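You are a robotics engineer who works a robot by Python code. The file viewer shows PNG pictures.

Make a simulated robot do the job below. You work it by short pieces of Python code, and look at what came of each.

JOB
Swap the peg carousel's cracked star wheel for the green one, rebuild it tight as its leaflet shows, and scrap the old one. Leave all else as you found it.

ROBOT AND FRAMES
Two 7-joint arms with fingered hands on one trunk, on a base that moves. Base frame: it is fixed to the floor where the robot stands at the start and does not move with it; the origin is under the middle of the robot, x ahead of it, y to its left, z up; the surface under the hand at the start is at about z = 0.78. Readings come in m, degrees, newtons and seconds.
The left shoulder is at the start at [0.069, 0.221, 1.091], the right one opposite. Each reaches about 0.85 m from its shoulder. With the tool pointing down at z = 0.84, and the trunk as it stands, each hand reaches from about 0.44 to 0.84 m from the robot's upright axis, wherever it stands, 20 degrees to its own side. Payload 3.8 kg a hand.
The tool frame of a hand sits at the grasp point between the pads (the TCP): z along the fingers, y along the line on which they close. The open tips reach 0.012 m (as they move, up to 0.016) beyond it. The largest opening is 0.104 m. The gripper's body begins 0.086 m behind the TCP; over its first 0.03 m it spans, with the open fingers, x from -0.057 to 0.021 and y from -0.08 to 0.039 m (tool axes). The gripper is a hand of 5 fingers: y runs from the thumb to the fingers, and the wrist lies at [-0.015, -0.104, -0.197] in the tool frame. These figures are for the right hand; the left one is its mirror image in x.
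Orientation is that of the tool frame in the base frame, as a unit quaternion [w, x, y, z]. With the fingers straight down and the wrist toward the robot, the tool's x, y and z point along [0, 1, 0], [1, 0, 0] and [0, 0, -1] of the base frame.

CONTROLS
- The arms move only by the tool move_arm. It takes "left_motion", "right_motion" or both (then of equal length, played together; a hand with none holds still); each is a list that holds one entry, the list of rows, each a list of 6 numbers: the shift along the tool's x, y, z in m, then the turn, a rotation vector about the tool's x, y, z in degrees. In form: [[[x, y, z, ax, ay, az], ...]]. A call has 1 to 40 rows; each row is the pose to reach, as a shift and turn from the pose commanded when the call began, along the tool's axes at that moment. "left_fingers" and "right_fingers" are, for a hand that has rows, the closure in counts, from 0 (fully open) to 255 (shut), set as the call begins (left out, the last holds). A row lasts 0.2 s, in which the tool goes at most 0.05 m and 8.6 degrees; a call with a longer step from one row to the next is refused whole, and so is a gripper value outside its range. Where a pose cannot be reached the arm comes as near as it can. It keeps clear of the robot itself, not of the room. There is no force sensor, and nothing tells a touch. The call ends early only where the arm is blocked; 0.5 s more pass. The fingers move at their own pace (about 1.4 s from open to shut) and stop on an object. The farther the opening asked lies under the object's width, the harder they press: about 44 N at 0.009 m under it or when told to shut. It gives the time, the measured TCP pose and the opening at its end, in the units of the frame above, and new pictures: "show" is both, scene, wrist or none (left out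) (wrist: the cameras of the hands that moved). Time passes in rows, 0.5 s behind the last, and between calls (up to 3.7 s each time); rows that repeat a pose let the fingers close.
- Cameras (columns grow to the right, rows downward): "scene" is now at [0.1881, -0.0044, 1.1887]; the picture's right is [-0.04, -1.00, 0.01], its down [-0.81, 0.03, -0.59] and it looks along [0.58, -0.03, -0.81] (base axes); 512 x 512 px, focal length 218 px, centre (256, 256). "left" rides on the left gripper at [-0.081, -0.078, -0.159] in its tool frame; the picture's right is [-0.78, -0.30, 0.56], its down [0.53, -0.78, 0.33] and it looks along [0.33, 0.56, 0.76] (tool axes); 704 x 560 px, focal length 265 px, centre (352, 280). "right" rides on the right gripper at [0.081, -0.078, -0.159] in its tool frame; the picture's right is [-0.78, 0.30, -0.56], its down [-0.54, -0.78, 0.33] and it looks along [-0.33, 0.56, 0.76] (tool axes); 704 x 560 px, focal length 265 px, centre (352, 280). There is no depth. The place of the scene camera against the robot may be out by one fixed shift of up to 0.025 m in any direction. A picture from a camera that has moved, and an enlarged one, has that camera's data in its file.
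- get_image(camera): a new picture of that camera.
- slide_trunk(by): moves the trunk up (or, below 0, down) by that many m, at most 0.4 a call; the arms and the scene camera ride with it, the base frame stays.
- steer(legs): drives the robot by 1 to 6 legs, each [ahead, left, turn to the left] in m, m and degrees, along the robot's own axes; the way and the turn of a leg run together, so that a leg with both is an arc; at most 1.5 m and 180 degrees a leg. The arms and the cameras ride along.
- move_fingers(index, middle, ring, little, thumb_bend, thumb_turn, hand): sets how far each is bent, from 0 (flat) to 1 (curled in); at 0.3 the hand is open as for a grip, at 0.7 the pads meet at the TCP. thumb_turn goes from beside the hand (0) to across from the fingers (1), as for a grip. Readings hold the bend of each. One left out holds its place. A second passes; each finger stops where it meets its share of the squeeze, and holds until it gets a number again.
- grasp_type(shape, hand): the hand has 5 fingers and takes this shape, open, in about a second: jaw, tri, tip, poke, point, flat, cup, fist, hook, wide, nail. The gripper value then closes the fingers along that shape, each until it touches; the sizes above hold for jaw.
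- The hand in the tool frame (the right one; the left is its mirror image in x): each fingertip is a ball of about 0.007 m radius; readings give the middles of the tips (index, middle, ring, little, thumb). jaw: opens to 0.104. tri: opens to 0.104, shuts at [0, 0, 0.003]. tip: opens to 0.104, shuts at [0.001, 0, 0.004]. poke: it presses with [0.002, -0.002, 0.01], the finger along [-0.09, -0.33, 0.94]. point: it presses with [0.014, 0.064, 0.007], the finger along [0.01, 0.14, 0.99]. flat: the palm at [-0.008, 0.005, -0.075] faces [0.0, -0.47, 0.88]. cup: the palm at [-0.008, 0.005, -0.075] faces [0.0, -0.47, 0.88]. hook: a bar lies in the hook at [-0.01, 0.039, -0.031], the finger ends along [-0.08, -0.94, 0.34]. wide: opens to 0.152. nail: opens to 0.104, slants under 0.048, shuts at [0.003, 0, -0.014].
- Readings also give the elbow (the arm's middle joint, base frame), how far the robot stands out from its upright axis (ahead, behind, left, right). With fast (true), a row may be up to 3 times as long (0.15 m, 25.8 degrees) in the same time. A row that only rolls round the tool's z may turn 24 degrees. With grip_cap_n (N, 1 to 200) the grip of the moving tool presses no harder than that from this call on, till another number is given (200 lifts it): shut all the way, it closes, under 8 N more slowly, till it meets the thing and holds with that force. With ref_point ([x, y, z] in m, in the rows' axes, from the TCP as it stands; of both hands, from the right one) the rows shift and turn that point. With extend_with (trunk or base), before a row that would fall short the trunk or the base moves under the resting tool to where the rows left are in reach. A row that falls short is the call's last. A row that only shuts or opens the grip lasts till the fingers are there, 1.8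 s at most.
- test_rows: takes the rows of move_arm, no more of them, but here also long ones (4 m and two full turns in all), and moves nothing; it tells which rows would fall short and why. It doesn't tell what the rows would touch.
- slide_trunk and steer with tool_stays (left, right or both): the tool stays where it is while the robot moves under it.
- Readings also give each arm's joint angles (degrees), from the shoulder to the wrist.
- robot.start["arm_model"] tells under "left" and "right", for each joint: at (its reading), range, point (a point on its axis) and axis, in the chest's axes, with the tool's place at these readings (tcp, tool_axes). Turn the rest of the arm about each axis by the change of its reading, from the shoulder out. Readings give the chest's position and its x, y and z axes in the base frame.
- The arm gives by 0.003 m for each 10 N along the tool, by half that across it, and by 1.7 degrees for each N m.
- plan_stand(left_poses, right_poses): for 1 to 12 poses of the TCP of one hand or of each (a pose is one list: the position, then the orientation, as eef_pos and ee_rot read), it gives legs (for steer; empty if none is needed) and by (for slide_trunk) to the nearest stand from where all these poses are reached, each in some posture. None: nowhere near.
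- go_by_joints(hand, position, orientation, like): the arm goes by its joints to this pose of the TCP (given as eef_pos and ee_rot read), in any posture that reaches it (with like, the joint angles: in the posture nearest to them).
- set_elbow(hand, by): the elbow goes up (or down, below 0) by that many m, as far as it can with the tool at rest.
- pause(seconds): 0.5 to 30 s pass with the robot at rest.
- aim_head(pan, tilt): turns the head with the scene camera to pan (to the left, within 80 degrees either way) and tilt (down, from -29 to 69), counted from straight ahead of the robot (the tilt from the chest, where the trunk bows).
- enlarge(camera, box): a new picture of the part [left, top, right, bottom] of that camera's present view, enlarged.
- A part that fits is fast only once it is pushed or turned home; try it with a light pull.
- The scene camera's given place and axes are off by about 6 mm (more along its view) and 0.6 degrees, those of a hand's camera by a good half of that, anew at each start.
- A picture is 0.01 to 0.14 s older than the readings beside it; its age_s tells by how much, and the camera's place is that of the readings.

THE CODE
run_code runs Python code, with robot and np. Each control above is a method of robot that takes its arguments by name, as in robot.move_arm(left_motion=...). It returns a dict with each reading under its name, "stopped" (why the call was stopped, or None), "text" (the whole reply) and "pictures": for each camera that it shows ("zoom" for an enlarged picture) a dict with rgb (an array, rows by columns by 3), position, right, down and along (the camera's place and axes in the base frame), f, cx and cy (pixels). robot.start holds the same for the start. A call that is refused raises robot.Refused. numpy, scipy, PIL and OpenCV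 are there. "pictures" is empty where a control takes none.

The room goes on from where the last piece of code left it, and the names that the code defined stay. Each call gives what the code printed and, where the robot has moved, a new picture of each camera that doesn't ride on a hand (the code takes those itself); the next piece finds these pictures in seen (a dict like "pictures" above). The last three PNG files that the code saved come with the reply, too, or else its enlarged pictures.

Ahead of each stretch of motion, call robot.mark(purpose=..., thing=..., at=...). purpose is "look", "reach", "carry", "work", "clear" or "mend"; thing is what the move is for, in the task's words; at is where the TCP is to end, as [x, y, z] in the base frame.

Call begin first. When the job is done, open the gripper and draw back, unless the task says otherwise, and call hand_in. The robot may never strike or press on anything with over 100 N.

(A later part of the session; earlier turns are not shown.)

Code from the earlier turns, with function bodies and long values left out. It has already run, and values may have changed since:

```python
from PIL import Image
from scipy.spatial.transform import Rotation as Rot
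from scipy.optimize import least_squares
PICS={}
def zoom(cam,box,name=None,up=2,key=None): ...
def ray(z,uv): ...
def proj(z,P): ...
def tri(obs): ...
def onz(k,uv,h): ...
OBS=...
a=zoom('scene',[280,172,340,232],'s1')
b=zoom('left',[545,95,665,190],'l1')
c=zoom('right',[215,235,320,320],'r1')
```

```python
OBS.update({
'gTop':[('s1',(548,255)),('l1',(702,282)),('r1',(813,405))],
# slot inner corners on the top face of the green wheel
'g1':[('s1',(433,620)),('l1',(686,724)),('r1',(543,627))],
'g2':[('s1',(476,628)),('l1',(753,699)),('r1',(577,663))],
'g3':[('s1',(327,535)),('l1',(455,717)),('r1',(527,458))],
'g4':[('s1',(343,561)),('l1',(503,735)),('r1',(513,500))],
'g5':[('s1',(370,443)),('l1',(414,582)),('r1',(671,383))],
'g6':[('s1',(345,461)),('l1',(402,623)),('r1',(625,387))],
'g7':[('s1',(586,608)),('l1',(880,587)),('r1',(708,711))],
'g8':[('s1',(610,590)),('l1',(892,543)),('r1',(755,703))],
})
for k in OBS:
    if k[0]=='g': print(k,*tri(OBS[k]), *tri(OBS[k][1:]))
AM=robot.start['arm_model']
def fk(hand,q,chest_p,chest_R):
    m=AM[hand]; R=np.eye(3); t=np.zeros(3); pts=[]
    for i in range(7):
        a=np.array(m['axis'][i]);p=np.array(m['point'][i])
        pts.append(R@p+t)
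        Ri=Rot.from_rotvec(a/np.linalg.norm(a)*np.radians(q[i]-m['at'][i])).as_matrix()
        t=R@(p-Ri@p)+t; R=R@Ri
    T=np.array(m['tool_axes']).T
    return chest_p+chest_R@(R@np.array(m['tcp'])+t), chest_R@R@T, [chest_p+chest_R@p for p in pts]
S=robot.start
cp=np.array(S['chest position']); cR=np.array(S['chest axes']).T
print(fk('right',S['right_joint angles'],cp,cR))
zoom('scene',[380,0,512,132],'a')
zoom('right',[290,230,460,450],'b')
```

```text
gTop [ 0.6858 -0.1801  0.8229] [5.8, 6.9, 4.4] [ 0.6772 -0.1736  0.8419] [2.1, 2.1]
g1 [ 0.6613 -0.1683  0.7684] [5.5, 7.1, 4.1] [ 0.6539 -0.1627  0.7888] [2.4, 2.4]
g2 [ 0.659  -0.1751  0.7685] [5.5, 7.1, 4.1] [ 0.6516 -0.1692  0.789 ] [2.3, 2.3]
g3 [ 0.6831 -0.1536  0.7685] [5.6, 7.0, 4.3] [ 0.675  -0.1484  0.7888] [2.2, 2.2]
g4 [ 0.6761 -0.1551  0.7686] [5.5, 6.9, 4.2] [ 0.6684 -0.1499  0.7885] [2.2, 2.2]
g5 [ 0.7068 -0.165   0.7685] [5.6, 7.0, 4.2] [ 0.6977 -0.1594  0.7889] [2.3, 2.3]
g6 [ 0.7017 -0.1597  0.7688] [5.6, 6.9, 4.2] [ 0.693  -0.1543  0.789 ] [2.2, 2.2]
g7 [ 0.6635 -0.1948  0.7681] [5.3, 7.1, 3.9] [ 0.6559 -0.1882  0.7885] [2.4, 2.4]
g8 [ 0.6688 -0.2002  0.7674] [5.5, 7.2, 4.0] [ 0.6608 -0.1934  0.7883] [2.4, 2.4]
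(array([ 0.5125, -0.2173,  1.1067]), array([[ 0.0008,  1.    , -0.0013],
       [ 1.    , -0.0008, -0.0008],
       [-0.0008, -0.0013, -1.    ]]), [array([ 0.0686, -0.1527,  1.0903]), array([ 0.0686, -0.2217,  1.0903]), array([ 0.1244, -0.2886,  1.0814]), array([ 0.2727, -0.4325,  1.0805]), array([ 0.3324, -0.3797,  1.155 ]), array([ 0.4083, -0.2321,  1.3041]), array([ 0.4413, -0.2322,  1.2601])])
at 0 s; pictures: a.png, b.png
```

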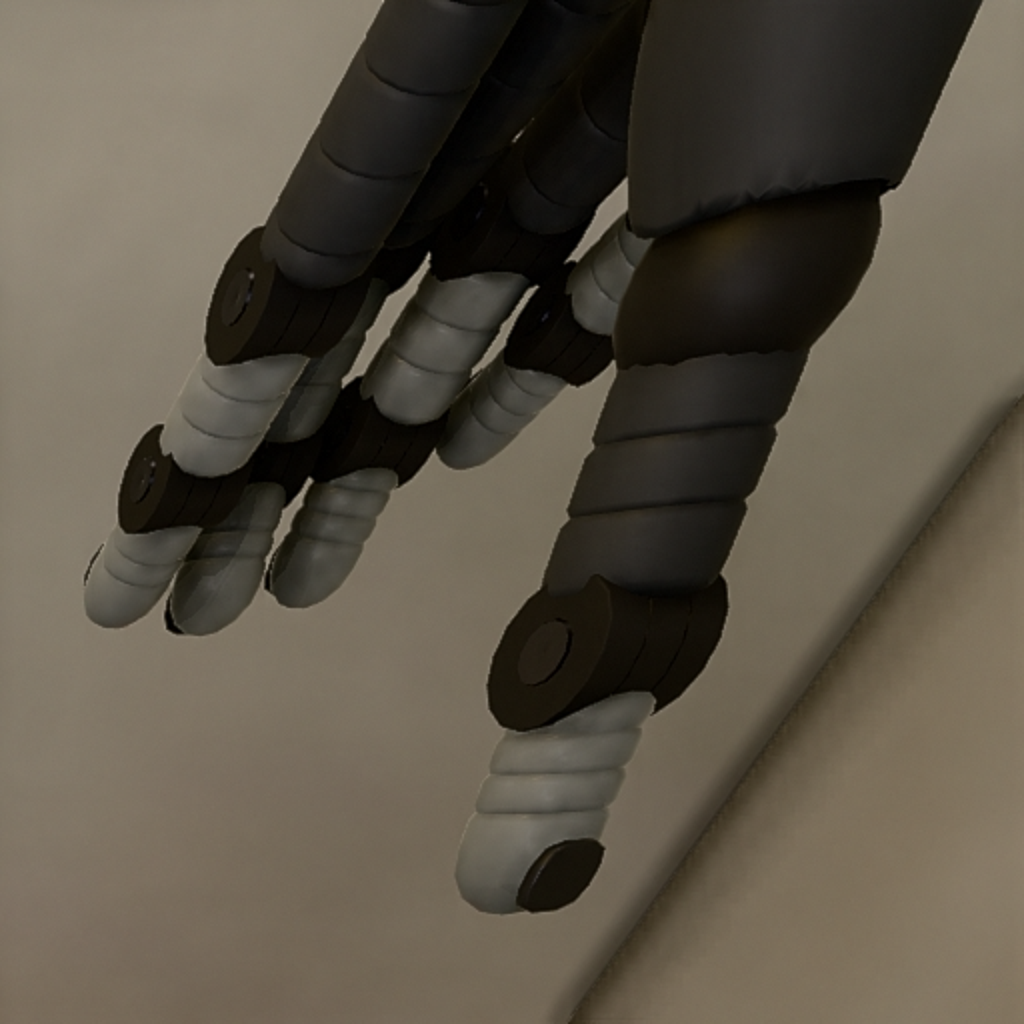

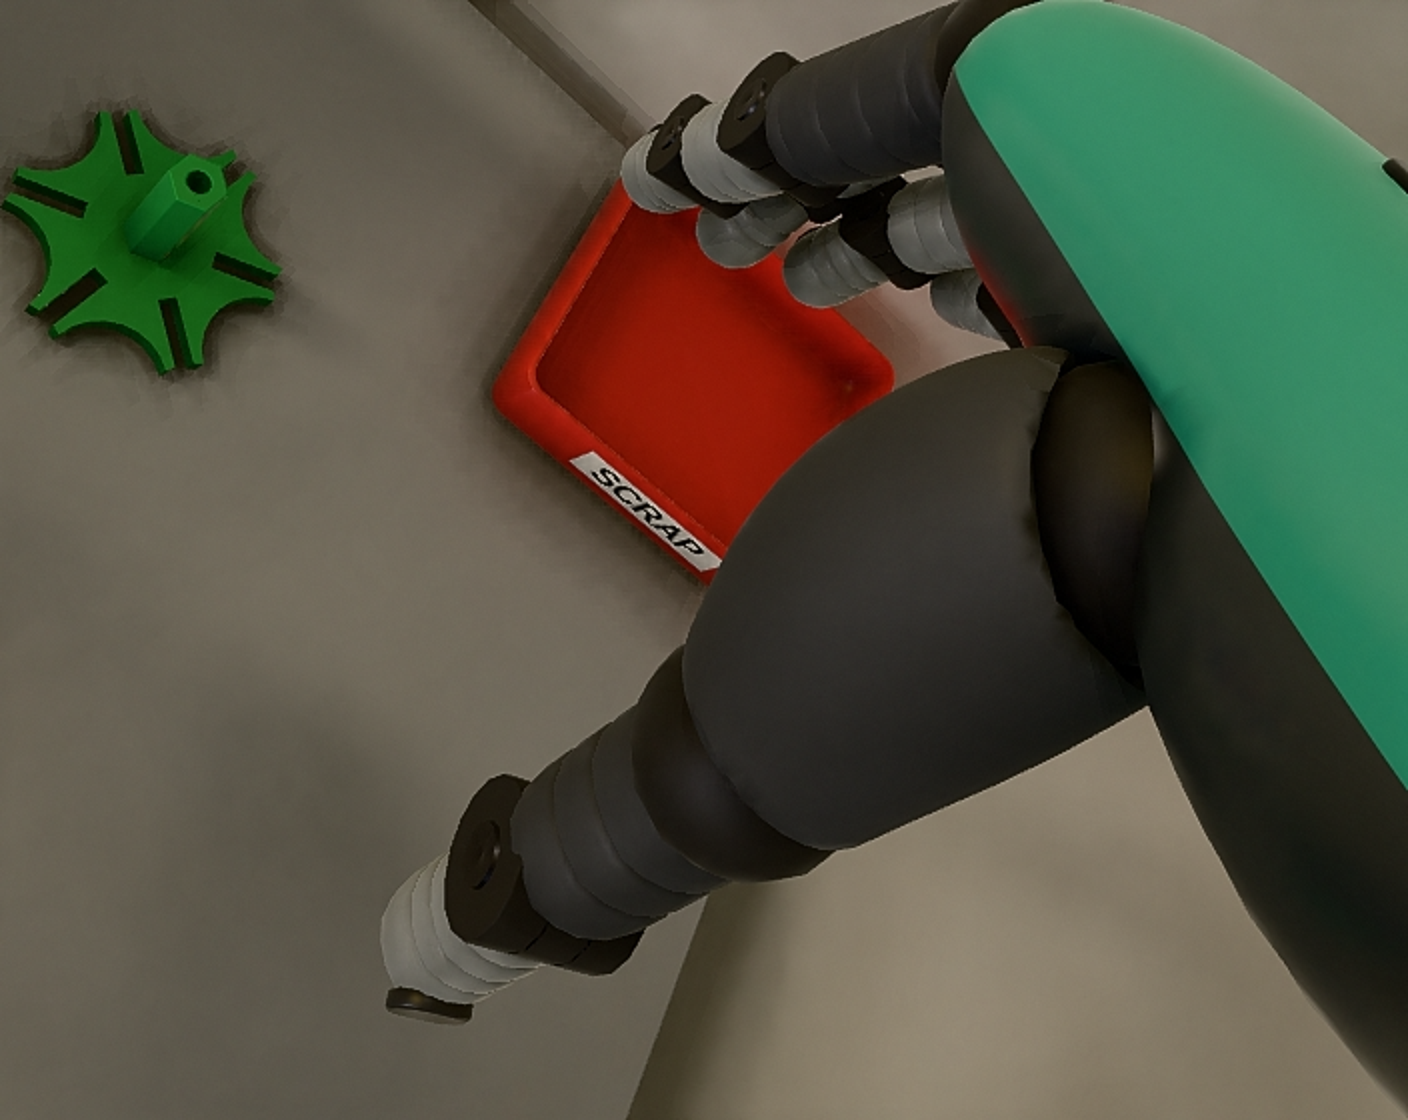

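```python
from PIL import ImageDraw
def q2R(q): return Rot.from_quat([q[1],q[2],q[3],q[0]]).as_matrix()
def R2q(R):
    x,y,z,w=Rot.from_matrix(R).as_quat(); return [float(w),float(x),float(y),float(z)]
LAST=dict(S)
def pose(hand,r=None):
    r=r or LAST
    return np.array(r[hand+'_eef_pos']), q2R(r[hand+'_ee_rot'])
def tips(hand,r=None):
    r=r or LAST
    p,R=pose(hand,r); return p+np.array(r[hand+'_fingertips'])@R.T
def overlay(z,name,pts=(),spheres=(),lines=(),col=(255,255,0)):
    up=z.get('up',1)
    im=Image.fromarray(z['rgb']).resize((int(z['rgb'].shape[1]*up),int(z['rgb'].shape[0]*up)),Image.BICUBIC)
    d=ImageDraw.Draw(im)
    for P in pts:
        u,v=proj(z,P); d.line([u-7,v,u+7,v],fill=(255,0,255)); d.line([u,v-7,u,v+7],fill=(255,0,255))
    for P,r in spheres:
        n=P-z['position'];n/=np.linalg.norm(n);a=np.cross(n,[0.3,0.5,0.8]);a/=np.linalg.norm(a);b=np.cross(n,a)
        t=np.linspace(0,2*np.pi,49)[:,None]
        d.line([tuple(x) for x in proj(z,P+r*(np.cos(t)*a+np.sin(t)*b))],fill=col)
    for L in lines:
        d.line([tuple(x) for x in proj(z,np.array(L))],fill=col)
    im.save(name+'.png')
overlay(PICS['a'],'a',spheres=[(P,0.007) for P in tips('right')])
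overlay(PICS['b'],'b',spheres=[(P,0.007) for P in tips('right')])
z=zoom('scene',[0,20,132,152],'c')
overlay(z,'c',spheres=[(P,0.007) for P in tips('left')])
```

```text
at 0 s; pictures: a.png, b.png, c.png
```

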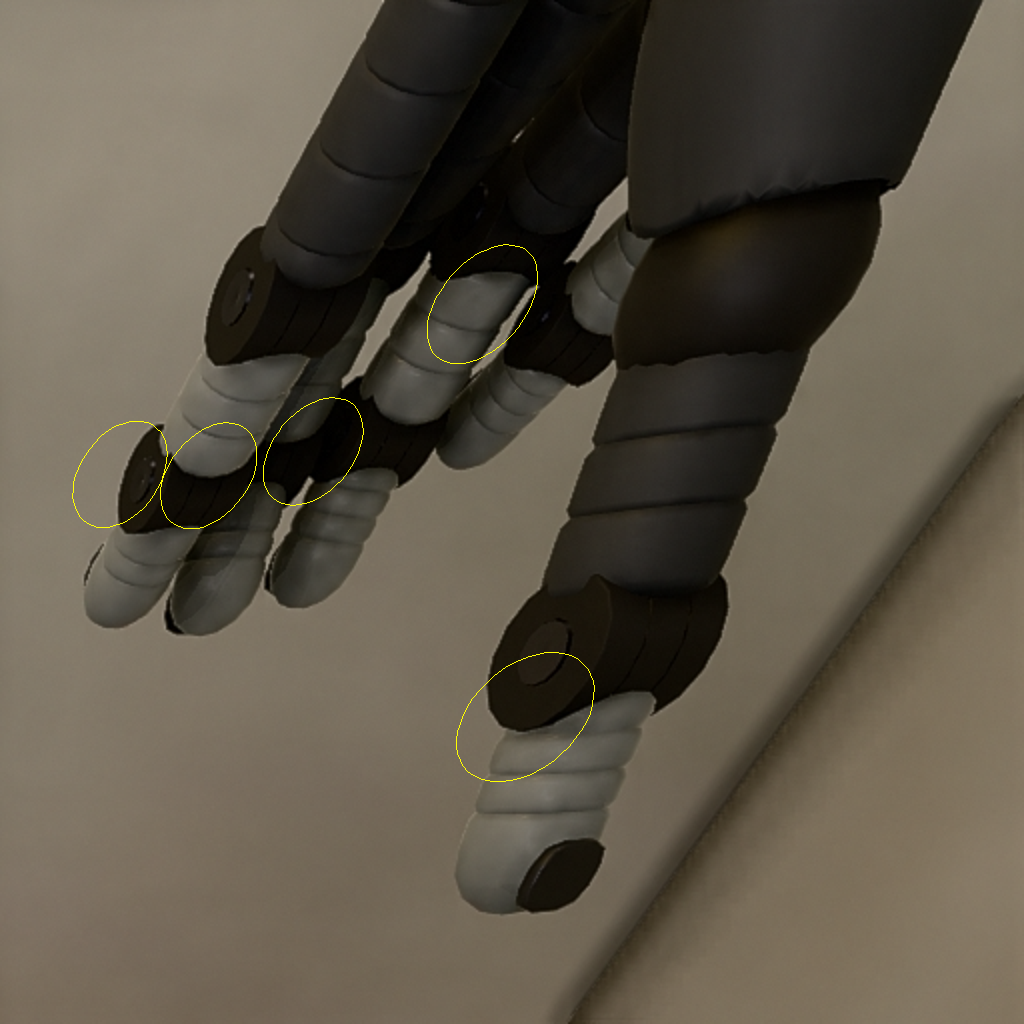

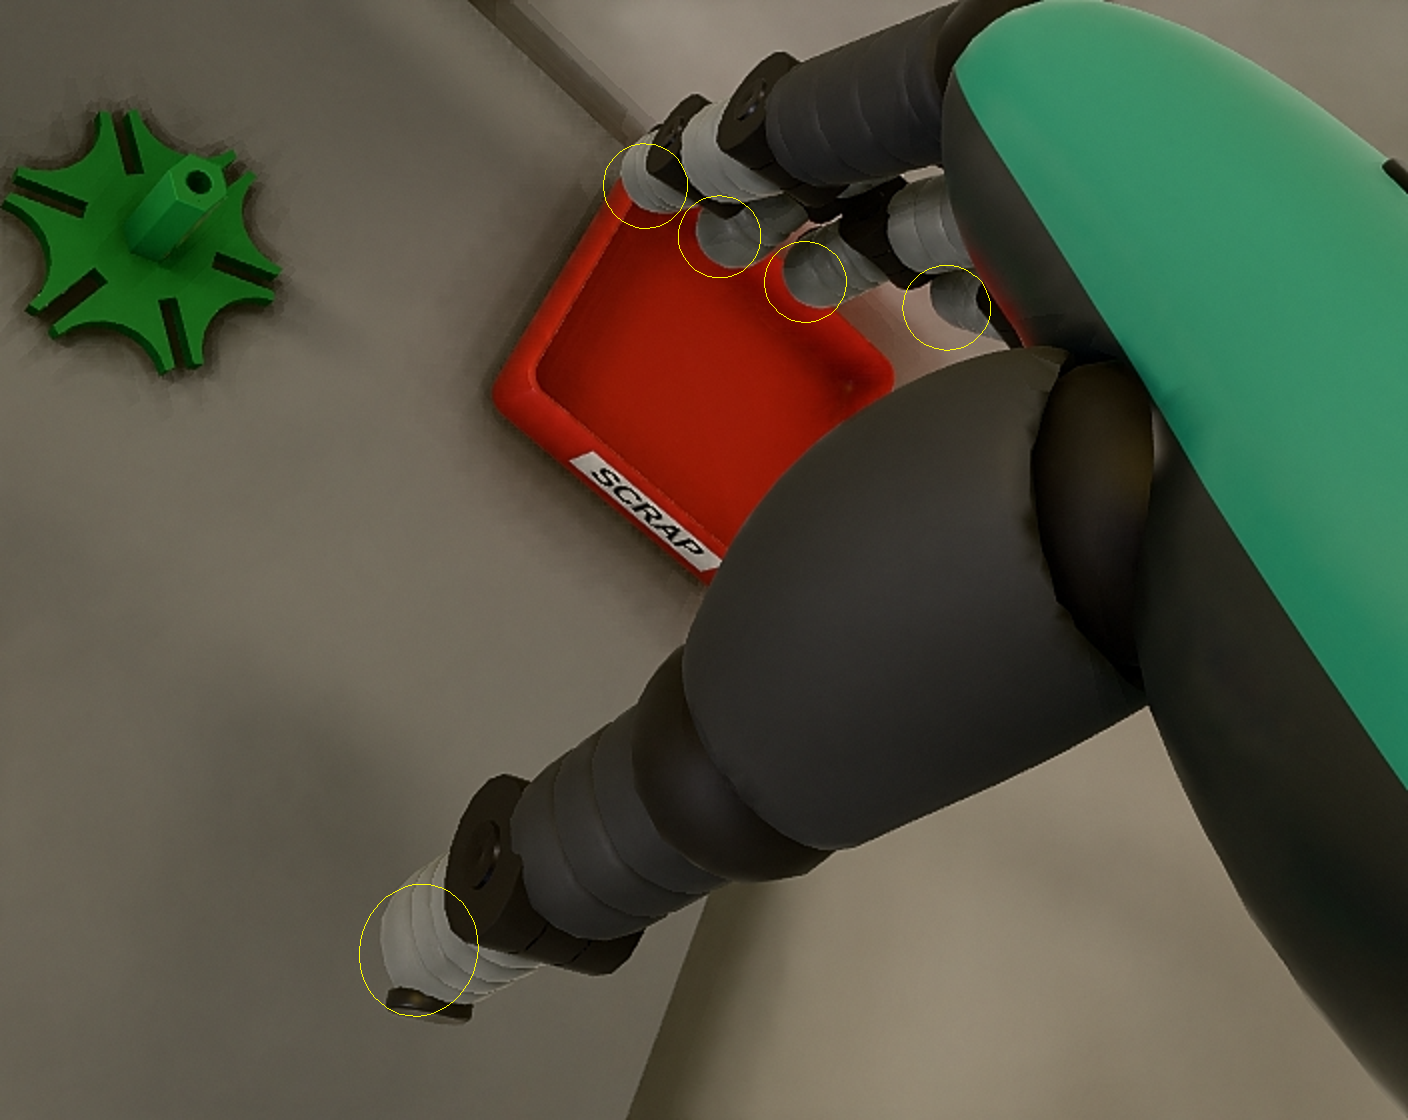

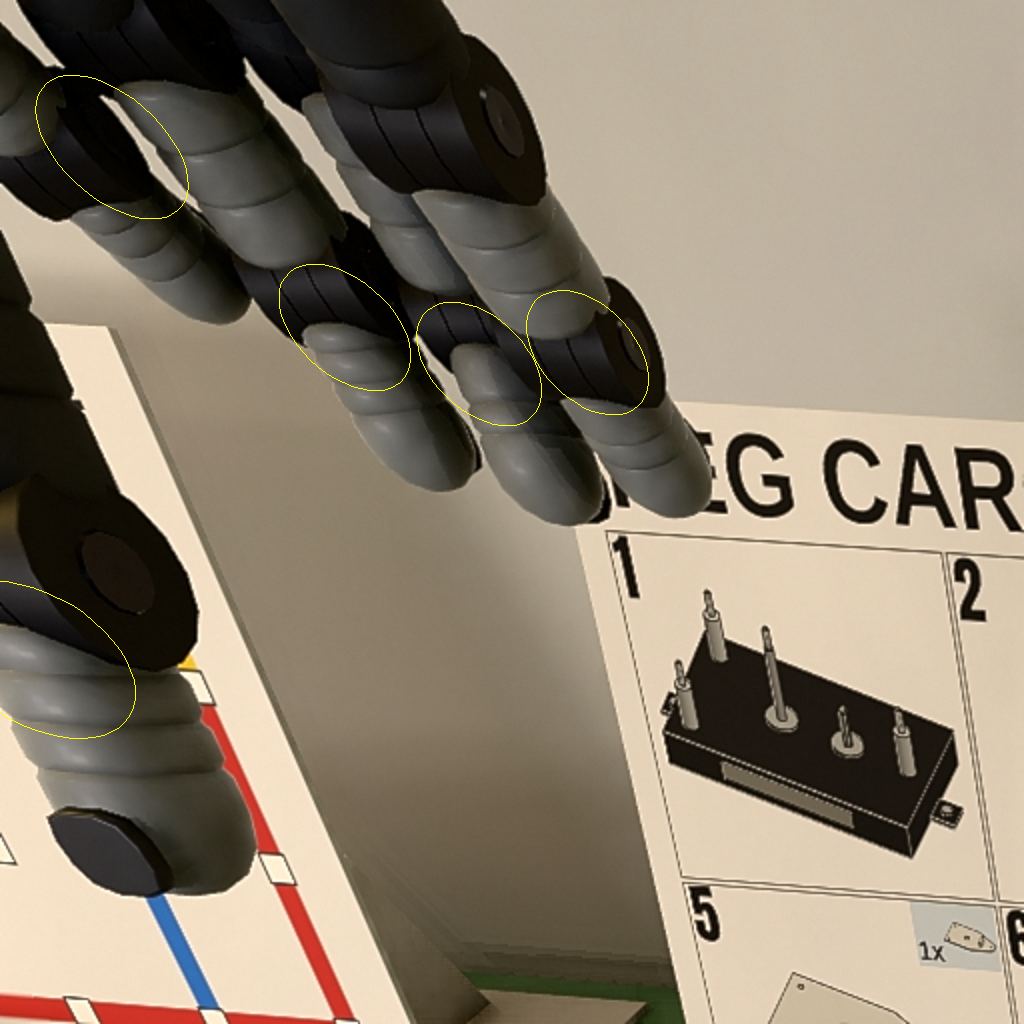

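```python
PICS['sa']=PICS['a'];PICS['sc']=PICS['c'];PICS['rb']=PICS['b']
z=zoom('left',[244,230,414,450],'lb')
overlay(z,'lb',spheres=[(P,0.007) for P in tips('left')])
for k,z in PICS.items():
    z['st']=S
```

```text
at 0 s; pictures: lb.png
```

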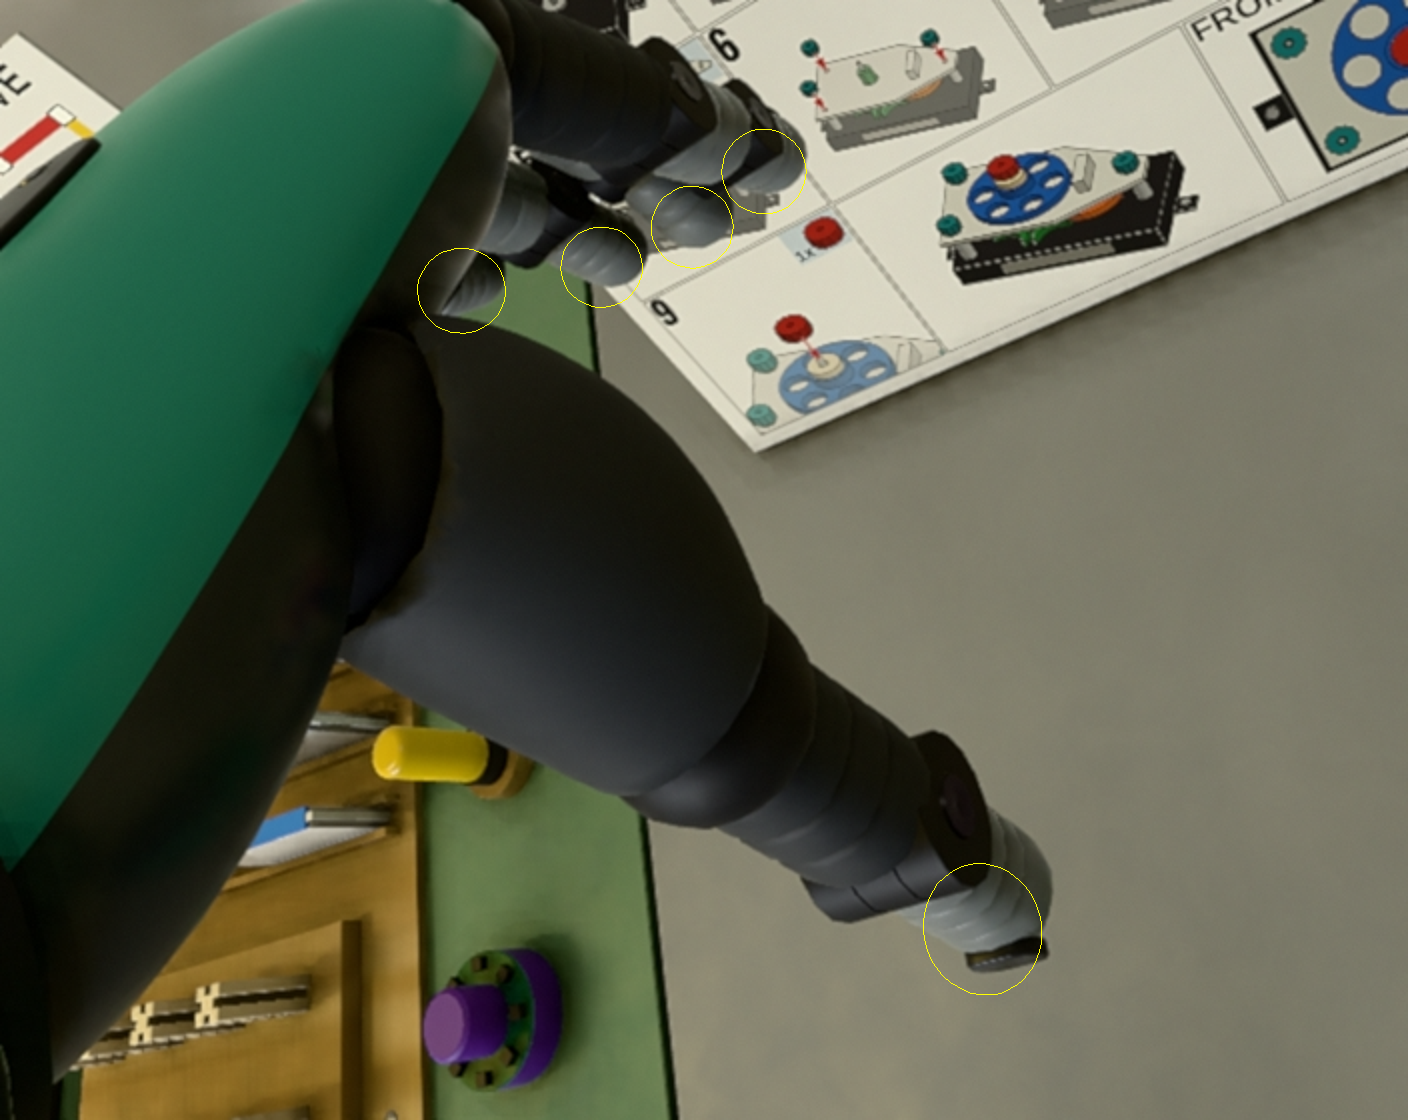

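```python
CAL={c:np.zeros(6) for c in ['scene','left','right']}  # rot (cam frame, rad), shift (cam frame, m)
def camRt(z,cal=None):
    c=(cal or CAL)[z['cam']]
    R=np.stack([z['right'],z['down'],z['along']],1)
    u,_,vt=np.linalg.svd(R);R=u@vt
    return R@Rot.from_rotvec(c[:3]).as_matrix(), z['position']+R@c[3:]
def proj(z,P,cal=None):
    R,t=camRt(z,cal); d=(np.asarray(P)-t)@R
    return np.stack([z['cx']+z['f']*d[...,0]/d[...,2], z['cy']+z['f']*d[...,1]/d[...,2]],-1)*z.get('up',1)
def ray(z,uv):
    R,t=camRt(z); u,v=np.array(uv,float)/z.get('up',1)
    d=R@np.array([(u-z['cx'])/z['f'],(v-z['cy'])/z['f'],1]); return t,d/np.linalg.norm(d)
TIPOBS=[('sa','right',[(122,585),(212,590),(310,562),(478,428),(522,850)]),
('sc','left',[(662,463),(545,465),(413,432),(197,270),(165,815)]),
('rb','right',[(657,177),(733,230),(818,270),(965,297),(435,938)]),
('lb','left',[(770,157),(697,213),(607,252),(472,275),(995,892)])]
OBS['pBL']=[('l0',(164,463))]
LEVEL=[['pFL','pFM','pBM','pBT','pFT','pBL'],['nBL','nFL','nR'],['g%d'%i for i in range(1,9)]]
PTS={}
def ba(verbose=True):
    keys=list(OBS); cams=['scene','left','right']
    P0=[PTS[k] if k in PTS else (tri(OBS[k])[0] if len(OBS[k])>1 else onz(*OBS[k][0],0.85)) for k in keys]
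    x0=np.concatenate([CAL[c] for c in cams]+P0)
    def f(x):
        cal={c:x[6*i:6*i+6] for i,c in enumerate(cams)}; P=dict(zip(keys,x[18:].reshape(-1,3))); r=[]
        for k in keys:
            for n,uv in OBS[k]:
                z=PICS[n]; r.append((proj(z,P[k],cal)-uv)/(z['f']*z['up'])/0.001)
        for n,h,uvs in TIPOBS:
            z=PICS[n]; T=tips(h,z['st'])
            r.append(((proj(z,T,cal)-np.array(uvs))/(z['f']*z['up'])/0.008).ravel())
        for L in LEVEL:
            zz=np.array([P[k][2] for k in L]); r.append((zz-zz.mean())/0.0002)
        r.append(cal['scene']/np.array([.01]*3+[.02]*3))
        for c in cams[1:]: r.append(cal[c]/np.array([.005]*3+[.002,.002,.003]))
        return np.concatenate(r)
    s=least_squares(f,x0,x_scale=0.001)
    for i,c in enumerate(cams): CAL[c]=s.x[6*i:6*i+6]
    PTS.update(zip(keys,s.x[18:].reshape(-1,3)))
    sd=np.sqrt(np.diag(np.linalg.inv(s.jac.T@s.jac)))
    if verbose:
        print('cost',s.cost,len(s.fun))
        for i,c in enumerate(cams): print(c,np.degrees(CAL[c][:3]),CAL[c][3:]*1000,'sd',np.degrees(sd[6*i:6*i+3]),sd[6*i+3:6*i+6]*1000)
        for i,k in enumerate(keys): print(k,PTS[k],sd[18+3*i:21+3*i]*1000,[np.round(proj(PICS[n],PTS[k])-uv,1).tolist() for n,uv in OBS[k]])
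ba()
```

```text
cost 10.885359629603306 179
scene [-0.2909  0.6611  0.038 ] [-10.2309 -14.051   -7.3294] sd [0.1917 0.1434 0.1212] [1.3658 1.18   0.8815]
left [-0.2416  0.0888  0.3555] [-1.0744  1.8874 -3.7225] sd [0.1697 0.1701 0.1286] [0.9027 0.8892 1.1791]
right [-0.0469 -0.087   0.2196] [-1.4673  0.9551  0.9012] sd [0.1777 0.1959 0.14  ] [0.9732 0.9549 1.1435]
pFL [0.3932 0.1361 0.8508] [1.0324 0.8825 1.9971] [[0.8, 0.8], [-0.7, -0.0]]
pFM [0.3736 0.0119 0.8508] [0.9652 0.76   2.0033] [[-2.0, 0.3], [0.8, -1.0]]
pBM [ 0.4968 -0.0072  0.8508] [1.2506 0.6509 2.0053] [[-0.3, 1.2], [0.3, -0.3], [0.1, -0.5]]
pBT [ 0.4386 -0.0898  0.8509] [1.096  0.8564 2.0096] [[-0.2, 1.0], [0.7, -0.0]]
pFT [ 0.4031 -0.0839  0.8507] [1.0509 0.8916 1.9948] [[0.9, -1.8], [-0.6, 0.3]]
nBL [0.4968 0.1048 0.8697] [1.2339 0.7062 1.7922] [[0.3, -0.1], [-0.1, 0.2]]
nFL [0.4078 0.1188 0.8697] [0.995  0.7926 1.7906] [[0.5, -0.7], [-0.2, 0.7]]
nR [ 0.4233 -0.0715  0.8697] [1.0294 0.8322 1.7878] [[-0.2, 0.2], [0.1, -0.0]]
nRed [0.4417 0.0425 0.9   ] [1.0062 0.6485 1.7295] [[0.0, -0.0], [-0.0, 0.0]]
scR [ 0.4177 -0.1032  0.7871] [1.2343 1.0032 2.5746] [[0.3, 0.1], [-0.1, -0.1]]
leaf [ 0.5981 -0.0168  0.7852] [1.8547 0.7058 2.7464] [[-1.0, -0.6], [0.1, 0.0], [0.3, 0.5]]
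gTop [ 0.673  -0.1728  0.8416] [2.1987 1.1928 2.4444] [[-0.2, -0.0], [0.2, 0.2], [0.2, -0.3]]
g1 [ 0.65   -0.1618  0.788 ] [2.1819 1.1953 2.7944] [[1.5, -0.3], [-0.2, 0.5], [-0.3, -0.3]]
g2 [ 0.6478 -0.1684  0.788 ] [2.1731 1.2259 2.7947] [[1.0, 0.1], [-0.8, 0.2], [0.2, 0.7]]
g3 [ 0.6711 -0.1475  0.788 ] [2.2979 1.1406 2.7957] [[0.2, -0.5], [-0.1, -0.4], [-0.7, 0.3]]
g4 [ 0.6644 -0.149   0.788 ] [2.2589 1.1434 2.7951] [[-0.4, 0.6], [0.2, -1.0], [-0.9, -0.3]]
g5 [ 0.6938 -0.1586  0.788 ] [2.4419 1.2071 2.7987] [[0.1, 0.4], [0.0, 0.1], [0.2, -0.3]]
g6 [ 0.6892 -0.1535  0.788 ] [2.4106 1.1803 2.7979] [[0.1, 1.0], [-0.4, -0.2], [0.2, 0.1]]
g7 [ 0.6518 -0.1872  0.788 ] [2.2087 1.3193 2.7967] [[-0.4, 1.0], [0.2, -0.1], [0.3, -0.7]]
g8 [ 0.6565 -0.1923  0.788 ] [2.2393 1.3467 2.7976] [[0.3, -1.0], [0.3, 0.2], [-0.4, -0.2]]
pBL [0.5161 0.1165 0.8508] [1.3822 0.7883 2.0065] [[-0.0, 0.0]]
at 0 s; pictures: none, as the robot has not moved
```

```python
def zoomP(cam,P,half,name,up=2,base=None):
    # enlarge around world point P; half = half size in metres
    b=base or robot.get_image(camera=cam)['pictures'][cam]
    b['cam']=cam;b['up']=1
    u,v=proj(b,P); R,t=camRt(b); dep=(np.asarray(P)-t)@R[:,2]
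    h=half*b['f']/dep
    H,W=b['rgb'].shape[:2]
    hx=h*W/H
    u=min(max(u,hx),W-hx); v=min(max(v,h),H-h)
    z=zoom(cam,[u-hx,v-h,u+hx,v+h],name,up); z['st']=LAST
    return z
def circ(c,r,zz=None,n=48):
    t=np.linspace(0,2*np.pi,n+1); c=np.array(c,float)
    return np.stack([c[0]+r*np.cos(t),c[1]+r*np.sin(t),np.full_like(t,c[2] if zz is None else zz)],1)
z=zoomP('scene',PTS['nRed']-[0,0,0.02],0.04,'s2')
z=zoomP('scene',PTS['nFL']-[0,0,0.02],0.04,'s3')
z=zoomP('scene',PTS['nR']-[0,-0.025,0.01],0.05,'s4')
```

```text
at 0 s; pictures: s2.png, s3.png, s4.png
```

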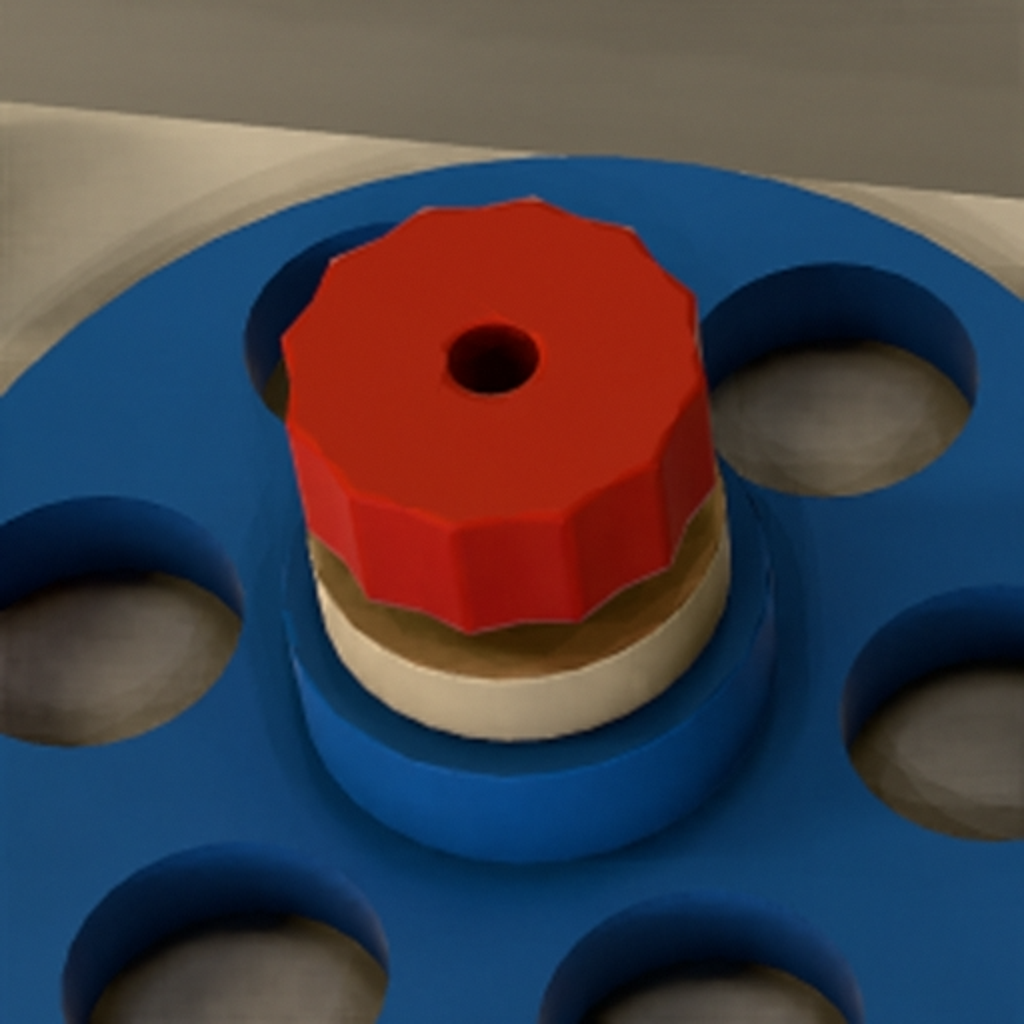

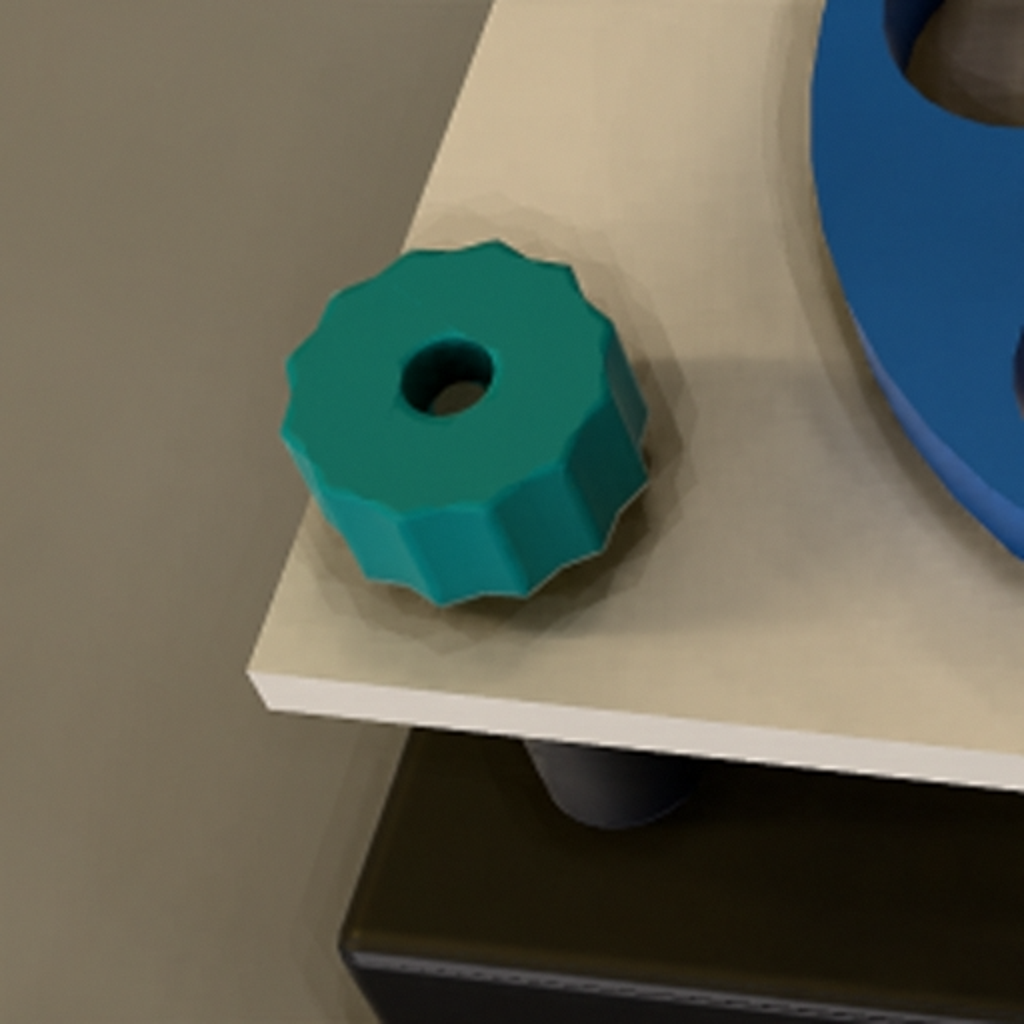

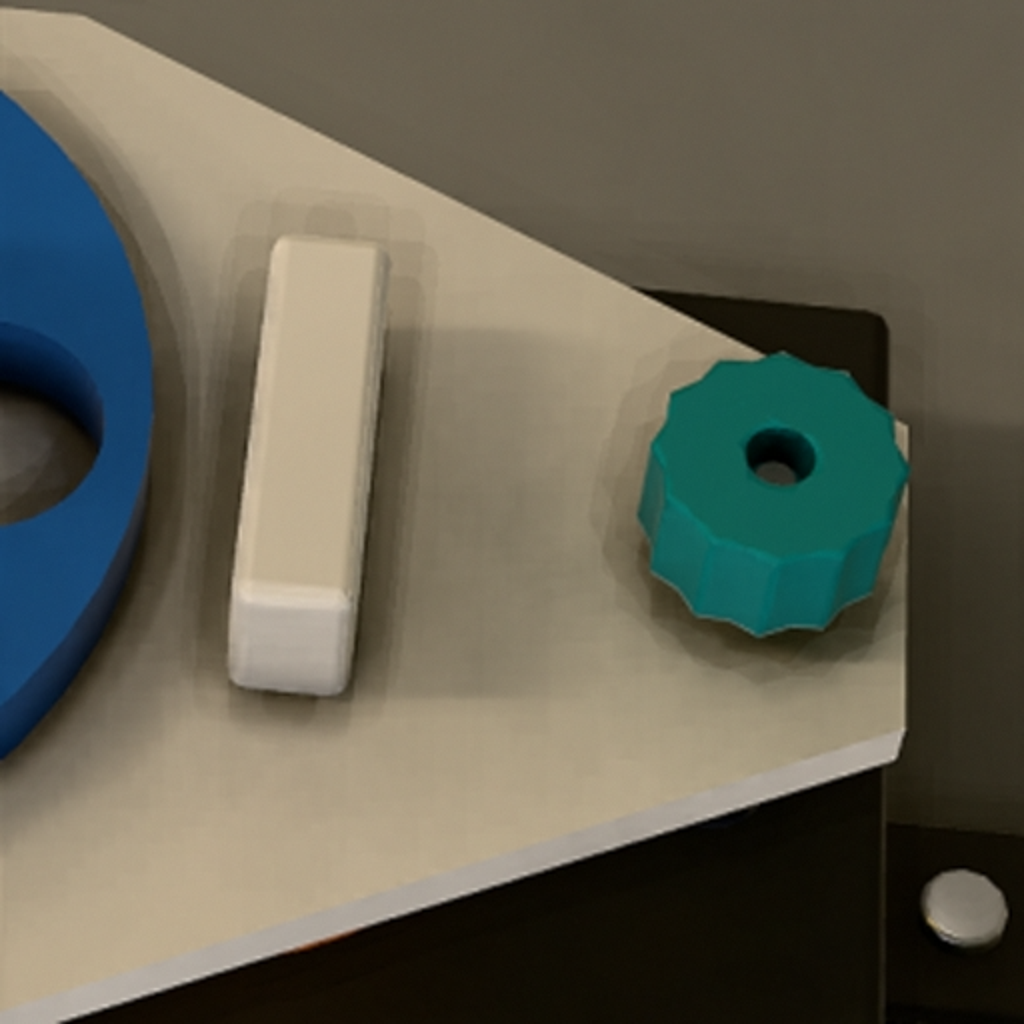

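```python
def rad_on(k,uvs,c,h):
    return np.array([np.linalg.norm((onz(k,uv,h)-c)[:2]) for uv in uvs])*1000
def z_on(k,uv,c,r):
    o,d=ray(PICS[k],uv); a=d[:2]@d[:2]; b=2*d[:2]@(o-c)[:2]; cc=(o-c)[:2]@(o-c)[:2]-r*r
    t=(-b-np.sqrt(b*b-4*a*cc))/(2*a); return (o+t*d)[2]
C=PTS['nRed']
print('red r',rad_on('s2',[(535,197),(635,229),(695,297),(699,388),(657,467),(567,513),(455,524),(352,495),(287,425),(282,343),(329,260),(423,208)],C,C[2]), 'hole',rad_on('s2',[(447,360),(540,357)],C,C[2]))
print('red bottom',[z_on('s2',uv,C,0.015) for uv in [(472,632),(582,619)]])
for r in (0.015,0.016): print('washer',r,z_on('s2',(500,680),C,r),z_on('s2',(510,741),C,r))
for r in (0.018,0.019): print('hub',r,z_on('s2',(520,777),C,r),z_on('s2',(530,862),C,r))
print('wash r',rad_on('s2',[(310,545),(728,530)],C,0.879),'hub r',rad_on('s2',[(285,620),(775,600)],C,0.872))
for h in (0.858,0.86,0.862): print('blue r',h,rad_on('s0',[(229,430),(643,415),(440,253),(420,590)],C,h))
F=PTS['nFL']
print('teal',rad_on('s3',[(497,240),(570,266),(612,322),(611,396),(561,468),(490,510),(403,517),(325,492),(281,431),(287,363),(333,294),(408,252)],F,F[2]),rad_on('s3',[(400,380),(494,373)],F,F[2]))
print('teal bottom',[z_on('s3',uv,F,0.0125) for uv in [(442,605),(527,596)]])
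a=onz('s4',(232,680),0.8508);b=onz('s4',(348,692),0.8508);print('handle foot',a,b,np.linalg.norm(a-b))
for h in (0.866,0.87): print(h,[onz('s4',uv,h) for uv in [(236,590),(353,598),(388,243),(275,238)]])
print('plate thick', z_on('s3',(270,708),PTS['pFL']+[0.01,0.0035,0],0.0106))
def Rdown(yaw):
    # yaw 0: fingers (tool y) toward +x; positive = counter-clockwise from above
    return Rot.from_euler('z',yaw,degrees=True).as_matrix()@np.array([[0,1,0],[1,0,0],[0,0,-1.]])
def row(p0,R0,p,R):
    return list(map(float,np.concatenate([R0.T@(np.asarray(p)-p0),Rot.from_matrix(R0.T@R).as_rotvec(degrees=True)])))
p0,R0=pose('right')
rows=[row(p0,R0,C+[0,0,0.05],Rdown(30)),row(p0,R0,C,Rdown(30))]+[row(p0,R0,C,Rdown(y)) for y in range(45,200,15)]
print(robot.test_rows(right_motion=[rows])['text'])
rows=[row(p0,R0,C+[0,0,0.05],Rdown(30)),row(p0,R0,C,Rdown(30))]+[row(p0,R0,C,Rdown(y)) for y in range(15,-160,-15)]
print(robot.test_rows(right_motion=[rows])['text'])
```

```text
red r [16.028  16.1128 15.9513 15.7208 16.3128 15.8057 15.576  15.9222 16.0668 15.928  16.191  16.0706] hole [3.4334 3.483 ]
red bottom [np.float64(0.8857731612886182), np.float64(0.8857381808642668)]
washer 0.015 0.8797040784064215 0.8715421497033685
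washer 0.016 0.8811169538776396 0.8729906469978453
hub 0.018 0.8709842201214322 0.8590687471633724
hub 0.019 0.8724395886389893 0.8605805447326331
wash r [16.1839 16.2865] hub r [19.1096 19.7299]
blue r 0.858 [54.3747 54.4977 56.7454 52.6925]
blue r 0.86 [53.9413 54.4645 54.9866 53.8017]
blue r 0.862 [53.5468 54.4682 53.2286 54.9123]
teal [11.9786 12.1301 12.367  12.7042 12.9331 13.0715 12.5984 12.6237 12.5105 12.162  12.0997 11.8558] [3.4974 3.4685]
teal bottom [np.float64(0.8563163054147618), np.float64(0.8562343509701025)]
handle foot [ 0.411  -0.0185  0.8508] [ 0.4092 -0.0298  0.8508] 0.011413377774869412
0.866 [array([ 0.4117, -0.0184,  0.866 ]), array([ 0.4104, -0.0295,  0.866 ]), array([ 0.4527, -0.0362,  0.866 ]), array([ 0.4537, -0.0249,  0.866 ])]
0.87 [array([ 0.4091, -0.0181,  0.87  ]), array([ 0.4079, -0.0291,  0.87  ]), array([ 0.4497, -0.0357,  0.87  ]), array([ 0.4507, -0.0245,  0.87  ])]
plate thick 0.8454896113048794
right hand would fall short: row 5, 6, 7, 8, 9, 10, 11, 12 (row 5: joint 7 at its end (1 is at the shoulder); short by 0.002 m and 4.0 degrees; another posture of the arm reaches the last pose; with extend_with the robot looks for a place from which the rows are in reach)
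right fingertips at the last pose, as now bent (base frame): [[0.387, 0.022, 0.898], [0.382, 0.038, 0.897], [0.377, 0.055, 0.901], [0.375, 0.07, 0.92], [0.498, 0.058, 0.899]]
every row is in reach
right fingertips at the last pose, as now bent (base frame): [[0.394, 0.009, 0.898], [0.385, 0.023, 0.897], [0.376, 0.038, 0.901], [0.371, 0.052, 0.92], [0.492, 0.073, 0.899]]
at 0 s; pictures: scene
```

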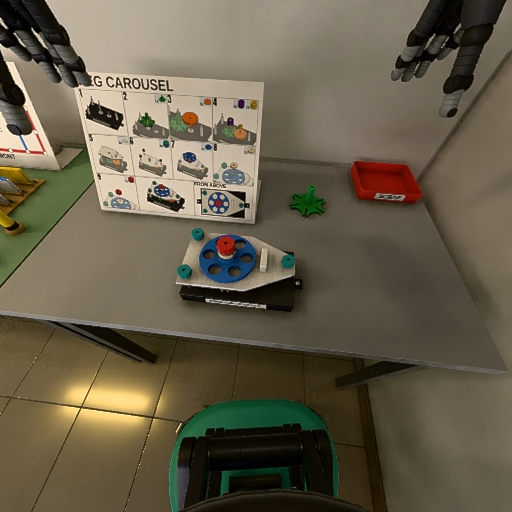

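```python
import time, re
def rng_test(hand,P,y0):
    p0,R0=pose(hand); out=[]
    for sg in (1,-1):
        ys=[y0+sg*10*i for i in range(1,24)]
        rows=[row(p0,R0,P+[0,0,0.05],Rdown(y0)),row(p0,R0,P,Rdown(y0))]+[row(p0,R0,P,Rdown(y)) for y in ys]
        t=robot.test_rows(**{hand+'_motion':[rows]})['text'].split('\n')[0]
        m=re.search(r'\(row (\d+): (.*?)[;(]',t)
        out.append(('all',ys[-1]) if not m else (([y0,y0]+ys)[int(m.group(1))-1],int(m.group(1)),m.group(2)))
    return out
t0=time.time()
for k in ['nRed','nR','nFL','nBL']:
    print(k,'R',rng_test('right',PTS[k]-[0,0,0.005],20))
    print(k,'L',rng_test('left',PTS[k]-[0,0,0.005],-20))
for P in [(0.40,-0.2,0.795),(0.5,-0.2,0.795),(0.42,-0.33,0.795),(0.55,-0.33,0.795),(0.673,-0.173,0.83),(0.72,-0.42,0.85)]:
    print(P,'R',rng_test('right',np.array(P),0))
for P in [(0.45,0.25,0.795),(0.55,0.25,0.795),(0.48,0.35,0.795)]:
    print(P,'L',rng_test('left',np.array(P),0))
print(time.time()-t0)
```

```text
nRed R [(80, 8, 'joint 7 at its end '), (-190, 23, 'joint 7 at its end ')]
nRed L [(130, 17, 'joint 3, 7 at its end '), (-190, 19, 'joint 3, 7 at its end ')]
nR R [(70, 7, 'joint 7 at its end '), (-190, 23, 'joint 7 at its end ')]
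nR L [(110, 15, 'joint 2, 7 at its end '), (-190, 19, 'joint 2, 7 at its end ')]
nFL R [(90, 9, 'joint 7 at its end '), (-190, 23, 'joint 7 at its end ')]
nFL L [(130, 17, 'joint 3, 7 at its end '), (-190, 19, 'joint 3, 7 at its end ')]
nBL R [(80, 8, 'joint 7 at its end '), (-100, 14, 'joint 2, 6 at its end ')]
nBL L [(140, 18, 'joint 3, 7 at its end '), (-190, 19, 'joint 3, 7 at its end ')]
(0.4, -0.2, 0.795) R [(0, 1, 'joint 4 at its end '), (0, 1, 'joint 4 at its end ')]
(0.5, -0.2, 0.795) R [(50, 7, 'joint 7 at its end '), (-190, 21, 'joint 7 at its end ')]
(0.42, -0.33, 0.795) R [(110, 13, 'joint 2, 5 at its end '), (-190, 21, 'joint 7 at its end ')]
(0.55, -0.33, 0.795) R [(30, 5, 'joint 7 at its end '), (-190, 21, 'joint 7 at its end ')]
(0.673, -0.173, 0.83) R [(40, 6, 'joint 7 at its end '), (-100, 12, 'the arm is stretched')]
(0.72, -0.42, 0.85) R [(0, 1, 'joint 7 at its end '), (0, 1, 'joint 7 at its end ')]
(0.45, 0.25, 0.795) L [(120, 14, 'joint 6, 7 at its end '), (-190, 21, 'joint 6, 7 at its end ')]
(0.55, 0.25, 0.795) L [(160, 18, 'joint 3, 7 at its end '), (-190, 21, 'joint 3, 7 at its end ')]
(0.48, 0.35, 0.795) L [(150, 17, 'joint 3, 7 at its end '), (-190, 21, 'joint 3, 7 at its end ')]
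65.80105781555176
at 0 s; pictures: scene
```

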